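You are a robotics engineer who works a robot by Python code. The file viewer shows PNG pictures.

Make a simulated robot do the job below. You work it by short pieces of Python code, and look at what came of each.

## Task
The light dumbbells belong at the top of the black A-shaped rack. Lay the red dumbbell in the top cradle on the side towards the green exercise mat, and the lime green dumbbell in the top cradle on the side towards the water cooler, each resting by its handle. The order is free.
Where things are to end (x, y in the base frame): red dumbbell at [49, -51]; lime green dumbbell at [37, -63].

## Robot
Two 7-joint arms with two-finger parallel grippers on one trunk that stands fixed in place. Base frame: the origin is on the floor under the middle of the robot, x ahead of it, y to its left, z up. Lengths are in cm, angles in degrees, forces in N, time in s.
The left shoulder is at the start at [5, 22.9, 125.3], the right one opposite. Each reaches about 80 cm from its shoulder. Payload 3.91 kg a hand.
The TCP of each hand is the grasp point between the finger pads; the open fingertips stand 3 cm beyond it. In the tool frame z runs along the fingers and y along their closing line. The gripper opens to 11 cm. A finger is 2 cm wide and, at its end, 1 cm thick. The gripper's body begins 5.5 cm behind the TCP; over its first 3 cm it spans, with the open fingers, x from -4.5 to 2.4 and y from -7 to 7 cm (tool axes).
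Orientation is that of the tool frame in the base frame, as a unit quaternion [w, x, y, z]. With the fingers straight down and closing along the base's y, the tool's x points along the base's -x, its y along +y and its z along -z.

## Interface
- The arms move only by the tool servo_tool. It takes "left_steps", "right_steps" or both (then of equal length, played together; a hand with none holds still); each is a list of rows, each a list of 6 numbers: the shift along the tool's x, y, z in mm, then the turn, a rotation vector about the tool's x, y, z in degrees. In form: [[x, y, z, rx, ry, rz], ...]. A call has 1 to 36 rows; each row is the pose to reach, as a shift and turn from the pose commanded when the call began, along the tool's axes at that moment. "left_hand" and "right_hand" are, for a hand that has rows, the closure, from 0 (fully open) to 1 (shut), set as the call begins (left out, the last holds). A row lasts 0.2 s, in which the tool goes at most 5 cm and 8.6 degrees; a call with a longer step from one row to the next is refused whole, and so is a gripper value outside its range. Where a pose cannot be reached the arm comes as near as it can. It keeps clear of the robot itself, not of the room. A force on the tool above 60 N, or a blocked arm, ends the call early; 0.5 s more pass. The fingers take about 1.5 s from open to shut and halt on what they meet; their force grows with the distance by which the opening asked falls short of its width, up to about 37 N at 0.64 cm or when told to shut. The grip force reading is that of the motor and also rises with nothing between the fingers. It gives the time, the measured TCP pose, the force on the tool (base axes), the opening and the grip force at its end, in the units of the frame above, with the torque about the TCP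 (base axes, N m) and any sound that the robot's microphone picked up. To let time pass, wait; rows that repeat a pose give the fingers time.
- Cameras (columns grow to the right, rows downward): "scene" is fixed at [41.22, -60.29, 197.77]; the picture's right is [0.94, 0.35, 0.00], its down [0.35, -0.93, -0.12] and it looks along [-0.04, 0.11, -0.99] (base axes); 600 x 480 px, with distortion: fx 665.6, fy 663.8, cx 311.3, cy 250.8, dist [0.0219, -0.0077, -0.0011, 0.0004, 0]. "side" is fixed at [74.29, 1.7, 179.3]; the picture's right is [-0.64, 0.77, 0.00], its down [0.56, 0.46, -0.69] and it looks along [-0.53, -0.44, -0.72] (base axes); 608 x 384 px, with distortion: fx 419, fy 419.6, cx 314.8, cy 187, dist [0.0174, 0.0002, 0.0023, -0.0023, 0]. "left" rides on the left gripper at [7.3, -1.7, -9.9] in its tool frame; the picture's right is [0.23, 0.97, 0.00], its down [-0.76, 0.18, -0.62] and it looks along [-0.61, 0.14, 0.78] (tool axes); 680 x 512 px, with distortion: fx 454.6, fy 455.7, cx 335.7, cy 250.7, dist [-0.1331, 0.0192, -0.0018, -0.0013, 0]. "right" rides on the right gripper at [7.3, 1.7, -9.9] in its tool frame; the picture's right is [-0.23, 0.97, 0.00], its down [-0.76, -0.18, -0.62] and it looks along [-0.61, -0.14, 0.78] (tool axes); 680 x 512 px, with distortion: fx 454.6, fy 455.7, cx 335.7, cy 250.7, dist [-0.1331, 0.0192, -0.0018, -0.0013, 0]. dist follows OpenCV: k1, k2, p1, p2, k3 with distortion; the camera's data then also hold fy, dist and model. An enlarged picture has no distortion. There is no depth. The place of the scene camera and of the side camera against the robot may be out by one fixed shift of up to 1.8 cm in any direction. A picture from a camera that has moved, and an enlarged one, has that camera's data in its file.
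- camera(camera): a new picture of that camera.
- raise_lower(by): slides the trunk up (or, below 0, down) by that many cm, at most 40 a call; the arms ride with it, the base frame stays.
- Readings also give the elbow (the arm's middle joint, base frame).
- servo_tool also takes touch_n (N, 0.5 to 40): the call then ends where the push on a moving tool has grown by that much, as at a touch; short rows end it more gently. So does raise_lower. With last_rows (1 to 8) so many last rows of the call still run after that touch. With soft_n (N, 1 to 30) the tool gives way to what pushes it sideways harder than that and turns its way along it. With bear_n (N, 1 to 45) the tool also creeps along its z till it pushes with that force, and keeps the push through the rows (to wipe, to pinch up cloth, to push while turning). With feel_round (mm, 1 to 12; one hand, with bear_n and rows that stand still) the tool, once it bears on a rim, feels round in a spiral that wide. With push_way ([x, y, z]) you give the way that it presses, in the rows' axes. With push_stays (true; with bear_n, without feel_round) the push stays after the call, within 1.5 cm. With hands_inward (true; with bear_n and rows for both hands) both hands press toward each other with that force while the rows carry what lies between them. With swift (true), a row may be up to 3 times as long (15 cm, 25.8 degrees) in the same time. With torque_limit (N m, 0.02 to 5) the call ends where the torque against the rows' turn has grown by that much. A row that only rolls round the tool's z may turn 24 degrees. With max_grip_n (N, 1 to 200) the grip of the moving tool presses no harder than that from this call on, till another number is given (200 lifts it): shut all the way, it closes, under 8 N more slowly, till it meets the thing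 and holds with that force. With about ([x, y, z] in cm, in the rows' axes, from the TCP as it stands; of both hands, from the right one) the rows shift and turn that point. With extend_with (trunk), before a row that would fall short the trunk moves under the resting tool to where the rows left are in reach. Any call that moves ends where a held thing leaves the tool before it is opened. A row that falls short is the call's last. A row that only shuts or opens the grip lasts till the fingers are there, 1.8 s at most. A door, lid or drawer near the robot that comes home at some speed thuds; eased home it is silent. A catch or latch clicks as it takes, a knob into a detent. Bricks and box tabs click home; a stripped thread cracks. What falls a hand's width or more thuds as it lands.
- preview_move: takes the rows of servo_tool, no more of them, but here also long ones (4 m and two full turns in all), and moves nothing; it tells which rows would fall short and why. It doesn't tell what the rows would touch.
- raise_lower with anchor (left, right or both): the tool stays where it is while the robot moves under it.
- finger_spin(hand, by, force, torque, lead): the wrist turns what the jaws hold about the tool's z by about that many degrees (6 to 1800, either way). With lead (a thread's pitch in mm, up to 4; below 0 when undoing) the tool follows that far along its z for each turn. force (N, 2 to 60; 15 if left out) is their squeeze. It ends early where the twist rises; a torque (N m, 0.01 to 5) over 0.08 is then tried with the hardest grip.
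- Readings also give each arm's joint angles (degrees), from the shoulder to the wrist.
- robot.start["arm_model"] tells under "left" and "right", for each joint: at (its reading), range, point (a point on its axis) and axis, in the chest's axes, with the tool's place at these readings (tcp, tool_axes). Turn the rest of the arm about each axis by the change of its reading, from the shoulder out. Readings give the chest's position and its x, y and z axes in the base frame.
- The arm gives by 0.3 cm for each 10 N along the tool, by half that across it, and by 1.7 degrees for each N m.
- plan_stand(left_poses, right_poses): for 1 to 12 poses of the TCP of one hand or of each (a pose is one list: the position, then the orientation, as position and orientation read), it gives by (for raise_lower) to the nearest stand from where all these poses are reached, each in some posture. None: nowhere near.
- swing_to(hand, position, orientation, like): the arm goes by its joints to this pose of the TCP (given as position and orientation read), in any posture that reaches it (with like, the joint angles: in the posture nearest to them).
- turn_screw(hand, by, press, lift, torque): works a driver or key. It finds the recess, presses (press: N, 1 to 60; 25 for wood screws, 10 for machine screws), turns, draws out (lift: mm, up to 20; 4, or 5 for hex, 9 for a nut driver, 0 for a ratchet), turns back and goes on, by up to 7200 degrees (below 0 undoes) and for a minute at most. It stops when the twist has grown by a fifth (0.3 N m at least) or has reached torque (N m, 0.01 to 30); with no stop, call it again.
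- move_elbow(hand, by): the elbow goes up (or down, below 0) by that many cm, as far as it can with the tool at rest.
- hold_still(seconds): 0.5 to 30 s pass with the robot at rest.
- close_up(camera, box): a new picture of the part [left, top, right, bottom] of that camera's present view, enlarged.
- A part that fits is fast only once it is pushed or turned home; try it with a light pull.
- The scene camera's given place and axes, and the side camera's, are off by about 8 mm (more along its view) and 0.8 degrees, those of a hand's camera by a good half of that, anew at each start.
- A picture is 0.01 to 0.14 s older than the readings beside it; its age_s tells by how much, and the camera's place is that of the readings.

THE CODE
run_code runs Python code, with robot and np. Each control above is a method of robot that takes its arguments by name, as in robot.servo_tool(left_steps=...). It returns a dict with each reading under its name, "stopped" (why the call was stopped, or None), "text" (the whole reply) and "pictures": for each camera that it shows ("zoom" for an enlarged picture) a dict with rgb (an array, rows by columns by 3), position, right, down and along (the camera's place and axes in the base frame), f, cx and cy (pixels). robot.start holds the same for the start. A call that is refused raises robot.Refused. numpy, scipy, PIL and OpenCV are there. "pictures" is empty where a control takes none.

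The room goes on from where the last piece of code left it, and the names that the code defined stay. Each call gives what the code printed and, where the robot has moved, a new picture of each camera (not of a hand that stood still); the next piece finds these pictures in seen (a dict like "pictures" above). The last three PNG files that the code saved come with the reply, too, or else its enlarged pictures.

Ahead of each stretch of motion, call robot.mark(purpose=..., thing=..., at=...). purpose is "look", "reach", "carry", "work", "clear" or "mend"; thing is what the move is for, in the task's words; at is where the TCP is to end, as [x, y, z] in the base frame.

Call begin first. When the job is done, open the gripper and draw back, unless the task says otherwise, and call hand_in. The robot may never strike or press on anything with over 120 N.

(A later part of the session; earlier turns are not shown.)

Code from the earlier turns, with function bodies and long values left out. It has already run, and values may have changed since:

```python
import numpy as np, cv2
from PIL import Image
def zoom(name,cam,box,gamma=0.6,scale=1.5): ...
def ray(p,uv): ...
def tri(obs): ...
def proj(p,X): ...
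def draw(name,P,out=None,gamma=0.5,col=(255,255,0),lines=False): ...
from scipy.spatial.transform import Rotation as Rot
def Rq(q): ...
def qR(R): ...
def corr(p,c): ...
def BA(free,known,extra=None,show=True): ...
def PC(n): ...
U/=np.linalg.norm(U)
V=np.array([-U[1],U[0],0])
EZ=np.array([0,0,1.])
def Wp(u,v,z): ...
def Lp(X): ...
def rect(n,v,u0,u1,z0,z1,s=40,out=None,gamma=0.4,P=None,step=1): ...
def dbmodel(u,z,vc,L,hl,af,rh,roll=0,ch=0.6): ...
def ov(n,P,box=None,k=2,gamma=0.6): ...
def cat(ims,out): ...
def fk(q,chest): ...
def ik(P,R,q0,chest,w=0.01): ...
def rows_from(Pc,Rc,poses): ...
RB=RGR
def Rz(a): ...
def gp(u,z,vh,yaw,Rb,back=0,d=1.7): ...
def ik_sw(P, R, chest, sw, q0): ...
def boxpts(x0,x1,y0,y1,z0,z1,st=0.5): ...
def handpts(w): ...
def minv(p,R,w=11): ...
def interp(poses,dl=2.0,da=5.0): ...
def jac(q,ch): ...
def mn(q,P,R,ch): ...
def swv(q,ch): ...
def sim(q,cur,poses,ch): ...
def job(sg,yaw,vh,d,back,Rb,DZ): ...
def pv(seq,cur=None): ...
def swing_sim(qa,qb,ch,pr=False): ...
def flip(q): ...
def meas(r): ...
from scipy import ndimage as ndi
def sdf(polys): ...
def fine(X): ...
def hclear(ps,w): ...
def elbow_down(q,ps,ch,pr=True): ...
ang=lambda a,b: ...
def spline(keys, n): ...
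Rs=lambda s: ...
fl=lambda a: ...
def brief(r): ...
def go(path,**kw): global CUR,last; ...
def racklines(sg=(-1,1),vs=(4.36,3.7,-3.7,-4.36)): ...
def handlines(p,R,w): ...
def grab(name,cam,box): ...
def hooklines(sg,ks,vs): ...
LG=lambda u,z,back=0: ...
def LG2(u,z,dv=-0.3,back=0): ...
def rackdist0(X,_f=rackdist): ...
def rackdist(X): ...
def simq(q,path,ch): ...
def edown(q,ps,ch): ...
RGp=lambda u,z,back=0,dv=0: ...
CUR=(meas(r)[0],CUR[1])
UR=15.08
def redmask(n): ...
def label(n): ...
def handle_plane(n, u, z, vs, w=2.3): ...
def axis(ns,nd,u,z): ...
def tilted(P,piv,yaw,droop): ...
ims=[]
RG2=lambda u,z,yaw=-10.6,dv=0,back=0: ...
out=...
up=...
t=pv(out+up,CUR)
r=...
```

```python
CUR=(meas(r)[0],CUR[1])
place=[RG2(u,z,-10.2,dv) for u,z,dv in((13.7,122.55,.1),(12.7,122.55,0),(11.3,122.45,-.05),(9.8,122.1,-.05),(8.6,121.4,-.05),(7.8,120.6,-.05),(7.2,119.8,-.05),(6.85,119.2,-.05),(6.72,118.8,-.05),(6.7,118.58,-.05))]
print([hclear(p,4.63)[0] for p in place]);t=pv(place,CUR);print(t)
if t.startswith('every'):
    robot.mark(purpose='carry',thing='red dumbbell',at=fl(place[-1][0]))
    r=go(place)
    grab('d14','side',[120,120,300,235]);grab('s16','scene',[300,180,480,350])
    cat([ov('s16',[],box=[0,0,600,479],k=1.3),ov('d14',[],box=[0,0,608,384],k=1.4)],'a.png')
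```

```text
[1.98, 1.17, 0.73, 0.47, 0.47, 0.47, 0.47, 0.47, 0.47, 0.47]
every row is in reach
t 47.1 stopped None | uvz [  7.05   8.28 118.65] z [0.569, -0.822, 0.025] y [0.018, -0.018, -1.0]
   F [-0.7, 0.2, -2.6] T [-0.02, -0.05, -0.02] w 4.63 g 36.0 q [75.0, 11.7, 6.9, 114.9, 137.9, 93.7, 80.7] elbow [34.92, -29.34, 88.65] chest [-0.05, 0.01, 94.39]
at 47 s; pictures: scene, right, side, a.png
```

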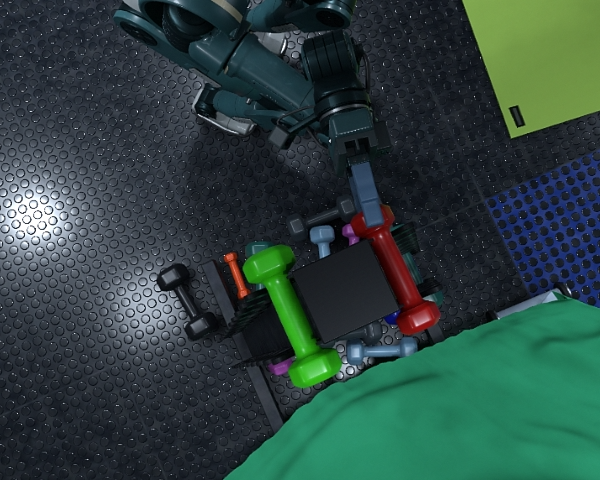

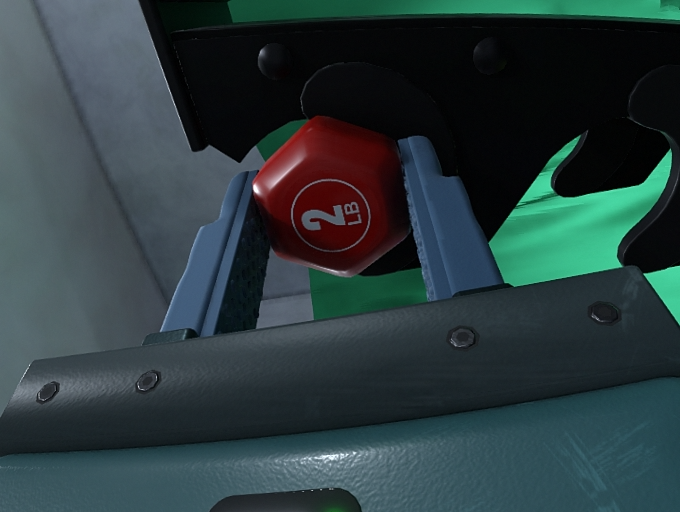

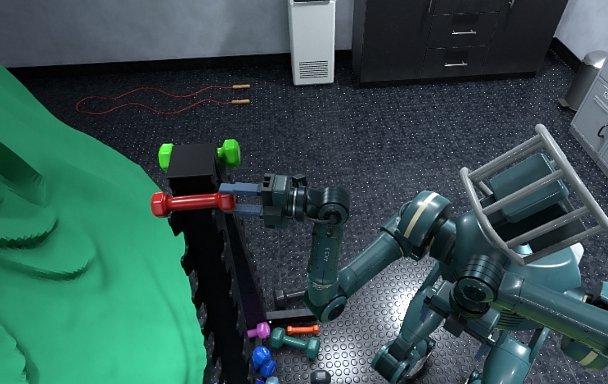

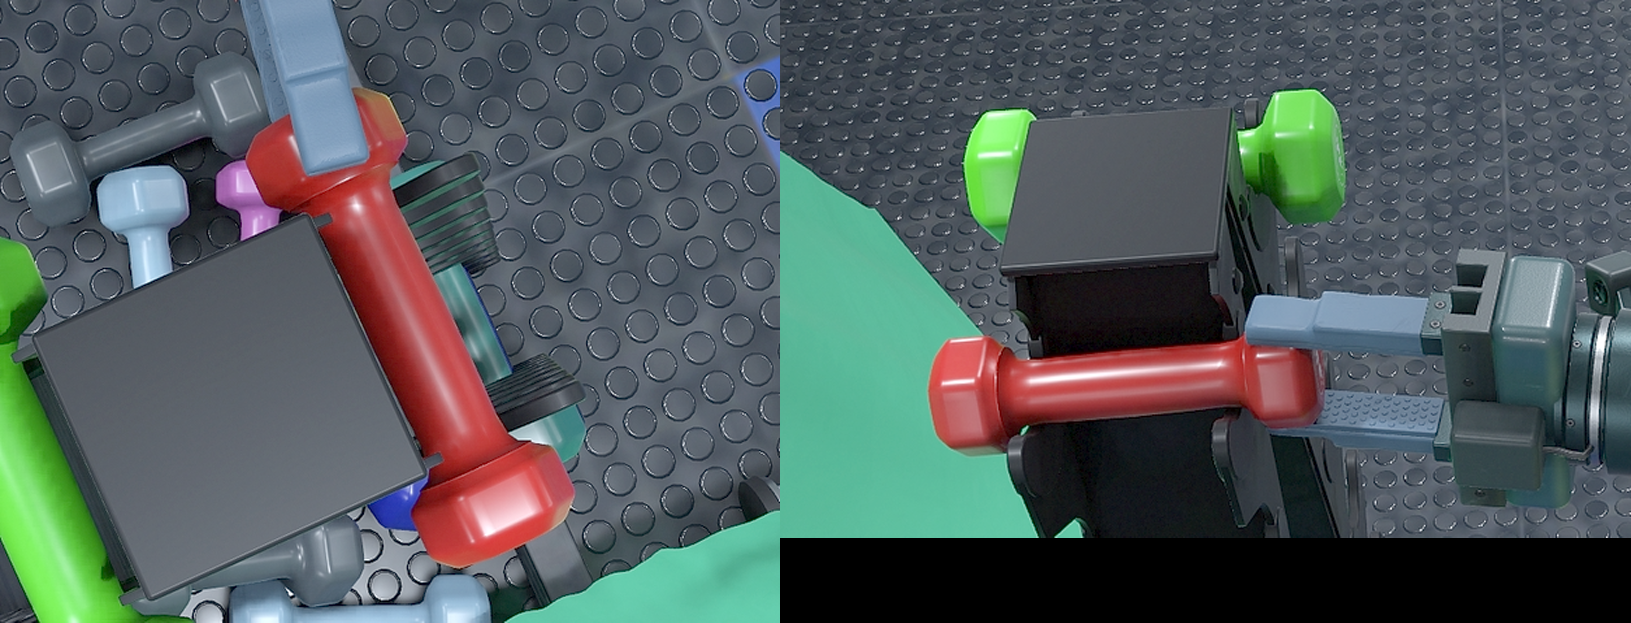

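```python
END=RG2(6.7,119.2,-10.2,-.05,back=11)
back=spline([CUR,RG2(6.7,118.7,-10.2,-.05,back=4),END],8);t=pv(back,CUR);print(t)
if t.startswith('every'):
    robot.mark(purpose='clear',thing='red dumbbell',at=fl(END[0]))
    r=go([CUR],right_hand=0.3)
    if r['right_grip_width']>6.5: r=go(back,right_hand=0.0)
grab('d15','side',[120,120,300,235]);grab('s17','scene',[225,185,465,400]);grab('r19','right',[130,0,530,300])
Pf=dbmodel(6.7,118.65,0.1,15.7,3.0,4.7,1.35)+dbmodel(-6.7,118.8,0.05,16.6,3.3,5.5,1.55,ch=.7)
cat([ov('s17',Pf,box=[0,0,600,479],k=1.3),ov('d15',Pf,box=[0,0,608,384],k=1.4)],'a.png')
print(Wp(6.7,.1,118.65),Wp(-6.7,.05,118.8))
now=robot.camera(camera='scene')['pictures']['scene']['rgb'];a0=robot.start['pictures']['scene']['rgb']
cat([cv2.resize(x[170:440,140:470],None,fx=2.2,fy=2.2,interpolation=cv2.INTER_CUBIC) for x in(a0,now)],'b.png')
```

```text
every row is in reach
t 49.4 stopped None | uvz [  6.96   8.27 118.62] z [0.573, -0.819, 0.002] y [0.002, -0.001, -1.0]
   F [-0.3, 0.7, 1.1] T [-0.04, 0.01, 0.04] w 7.69 g 0.1 q [75.5, 11.6, 7.4, 114.6, 138.0, 94.6, 79.9] elbow [34.8, -29.37, 88.81] chest [-0.07, 0.02, 94.39]
t 51.5 stopped None | uvz [  8.99  19.05 119.1 ] z [0.572, -0.82, 0.001] y [0.0, -0.001, -1.0]
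   F [-0.5, -0.1, 0.0] T [0.01, 0.0, -0.02] w 10.98 g 0.0 q [80.2, -6.9, 1.1, 125.4, 116.8, 99.9, 66.2] elbow [35.48, -19.16, 91.0] chest [-0.06, 0.01, 94.35]
[ 47.42 -52.19 118.65] [ 38.   -61.72 118.8 ]
at 51 s; pictures: scene, right, side, a.png, b.png
```

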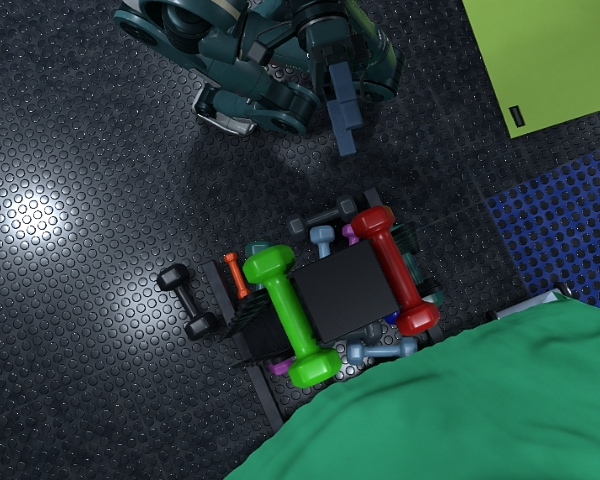

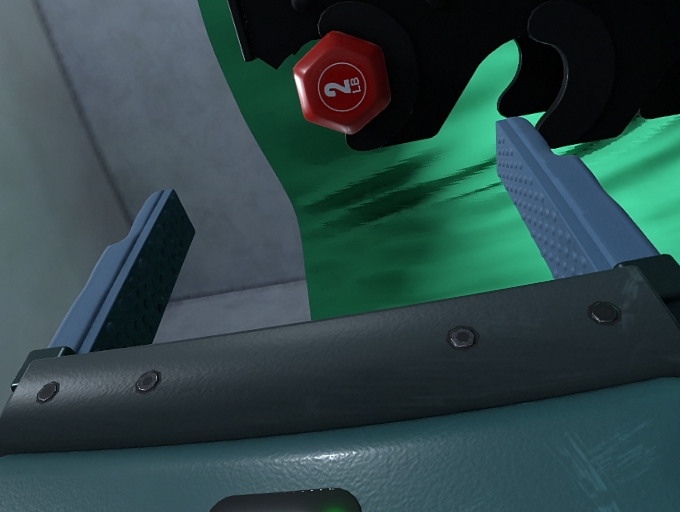

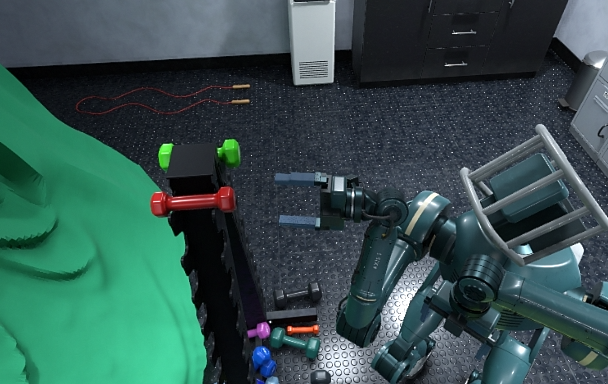

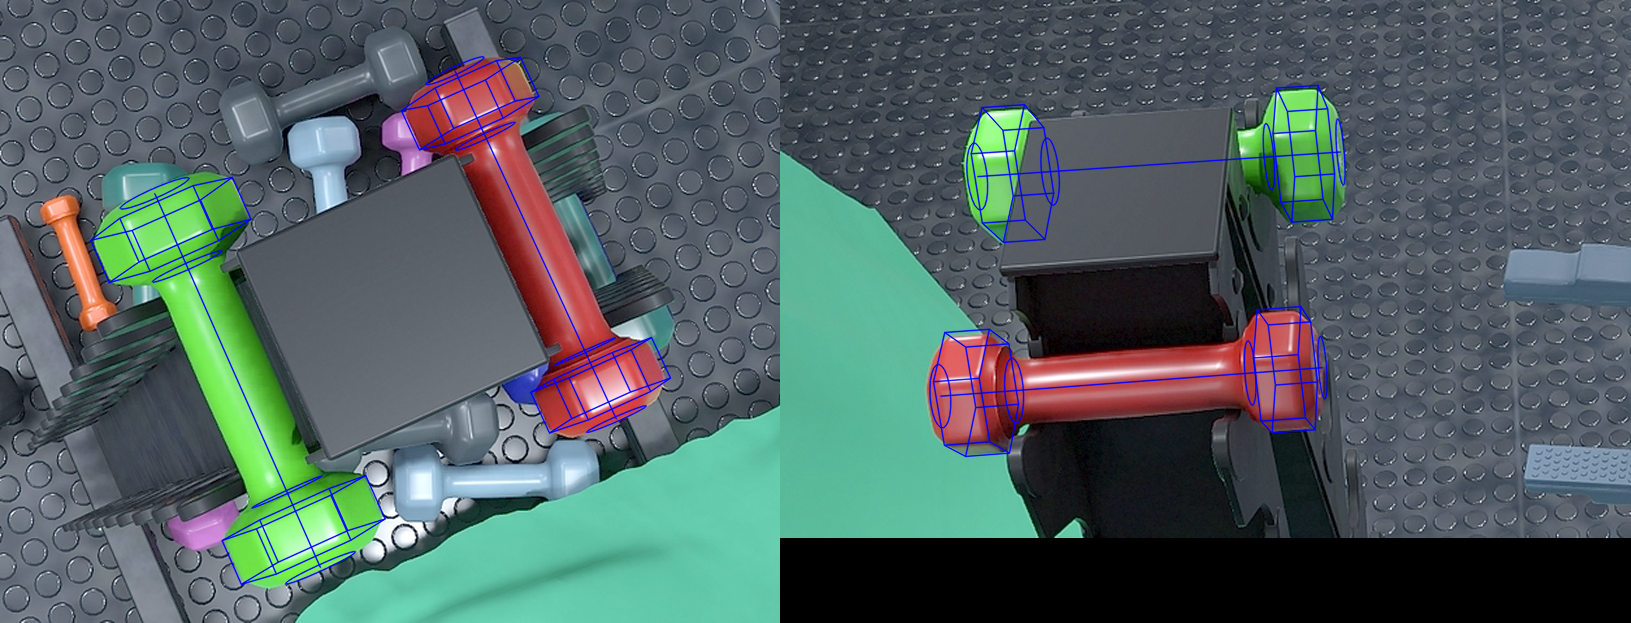

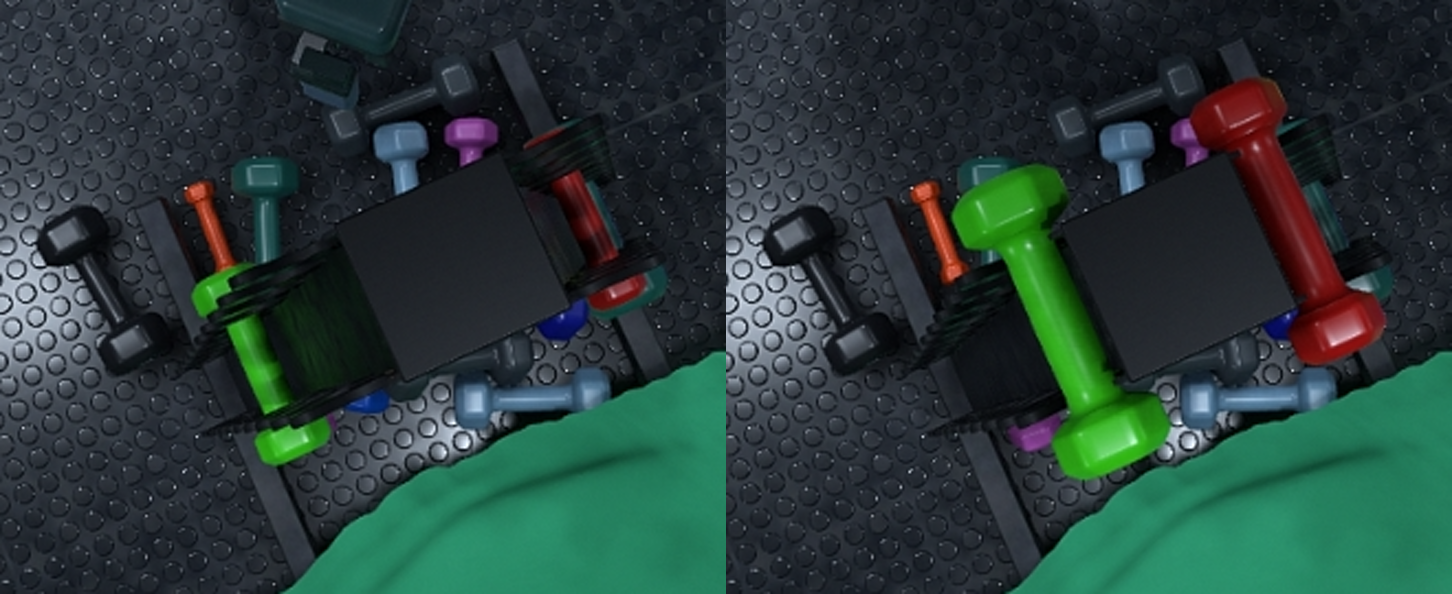

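Request:
hand_in()

```text
Handed in.
```

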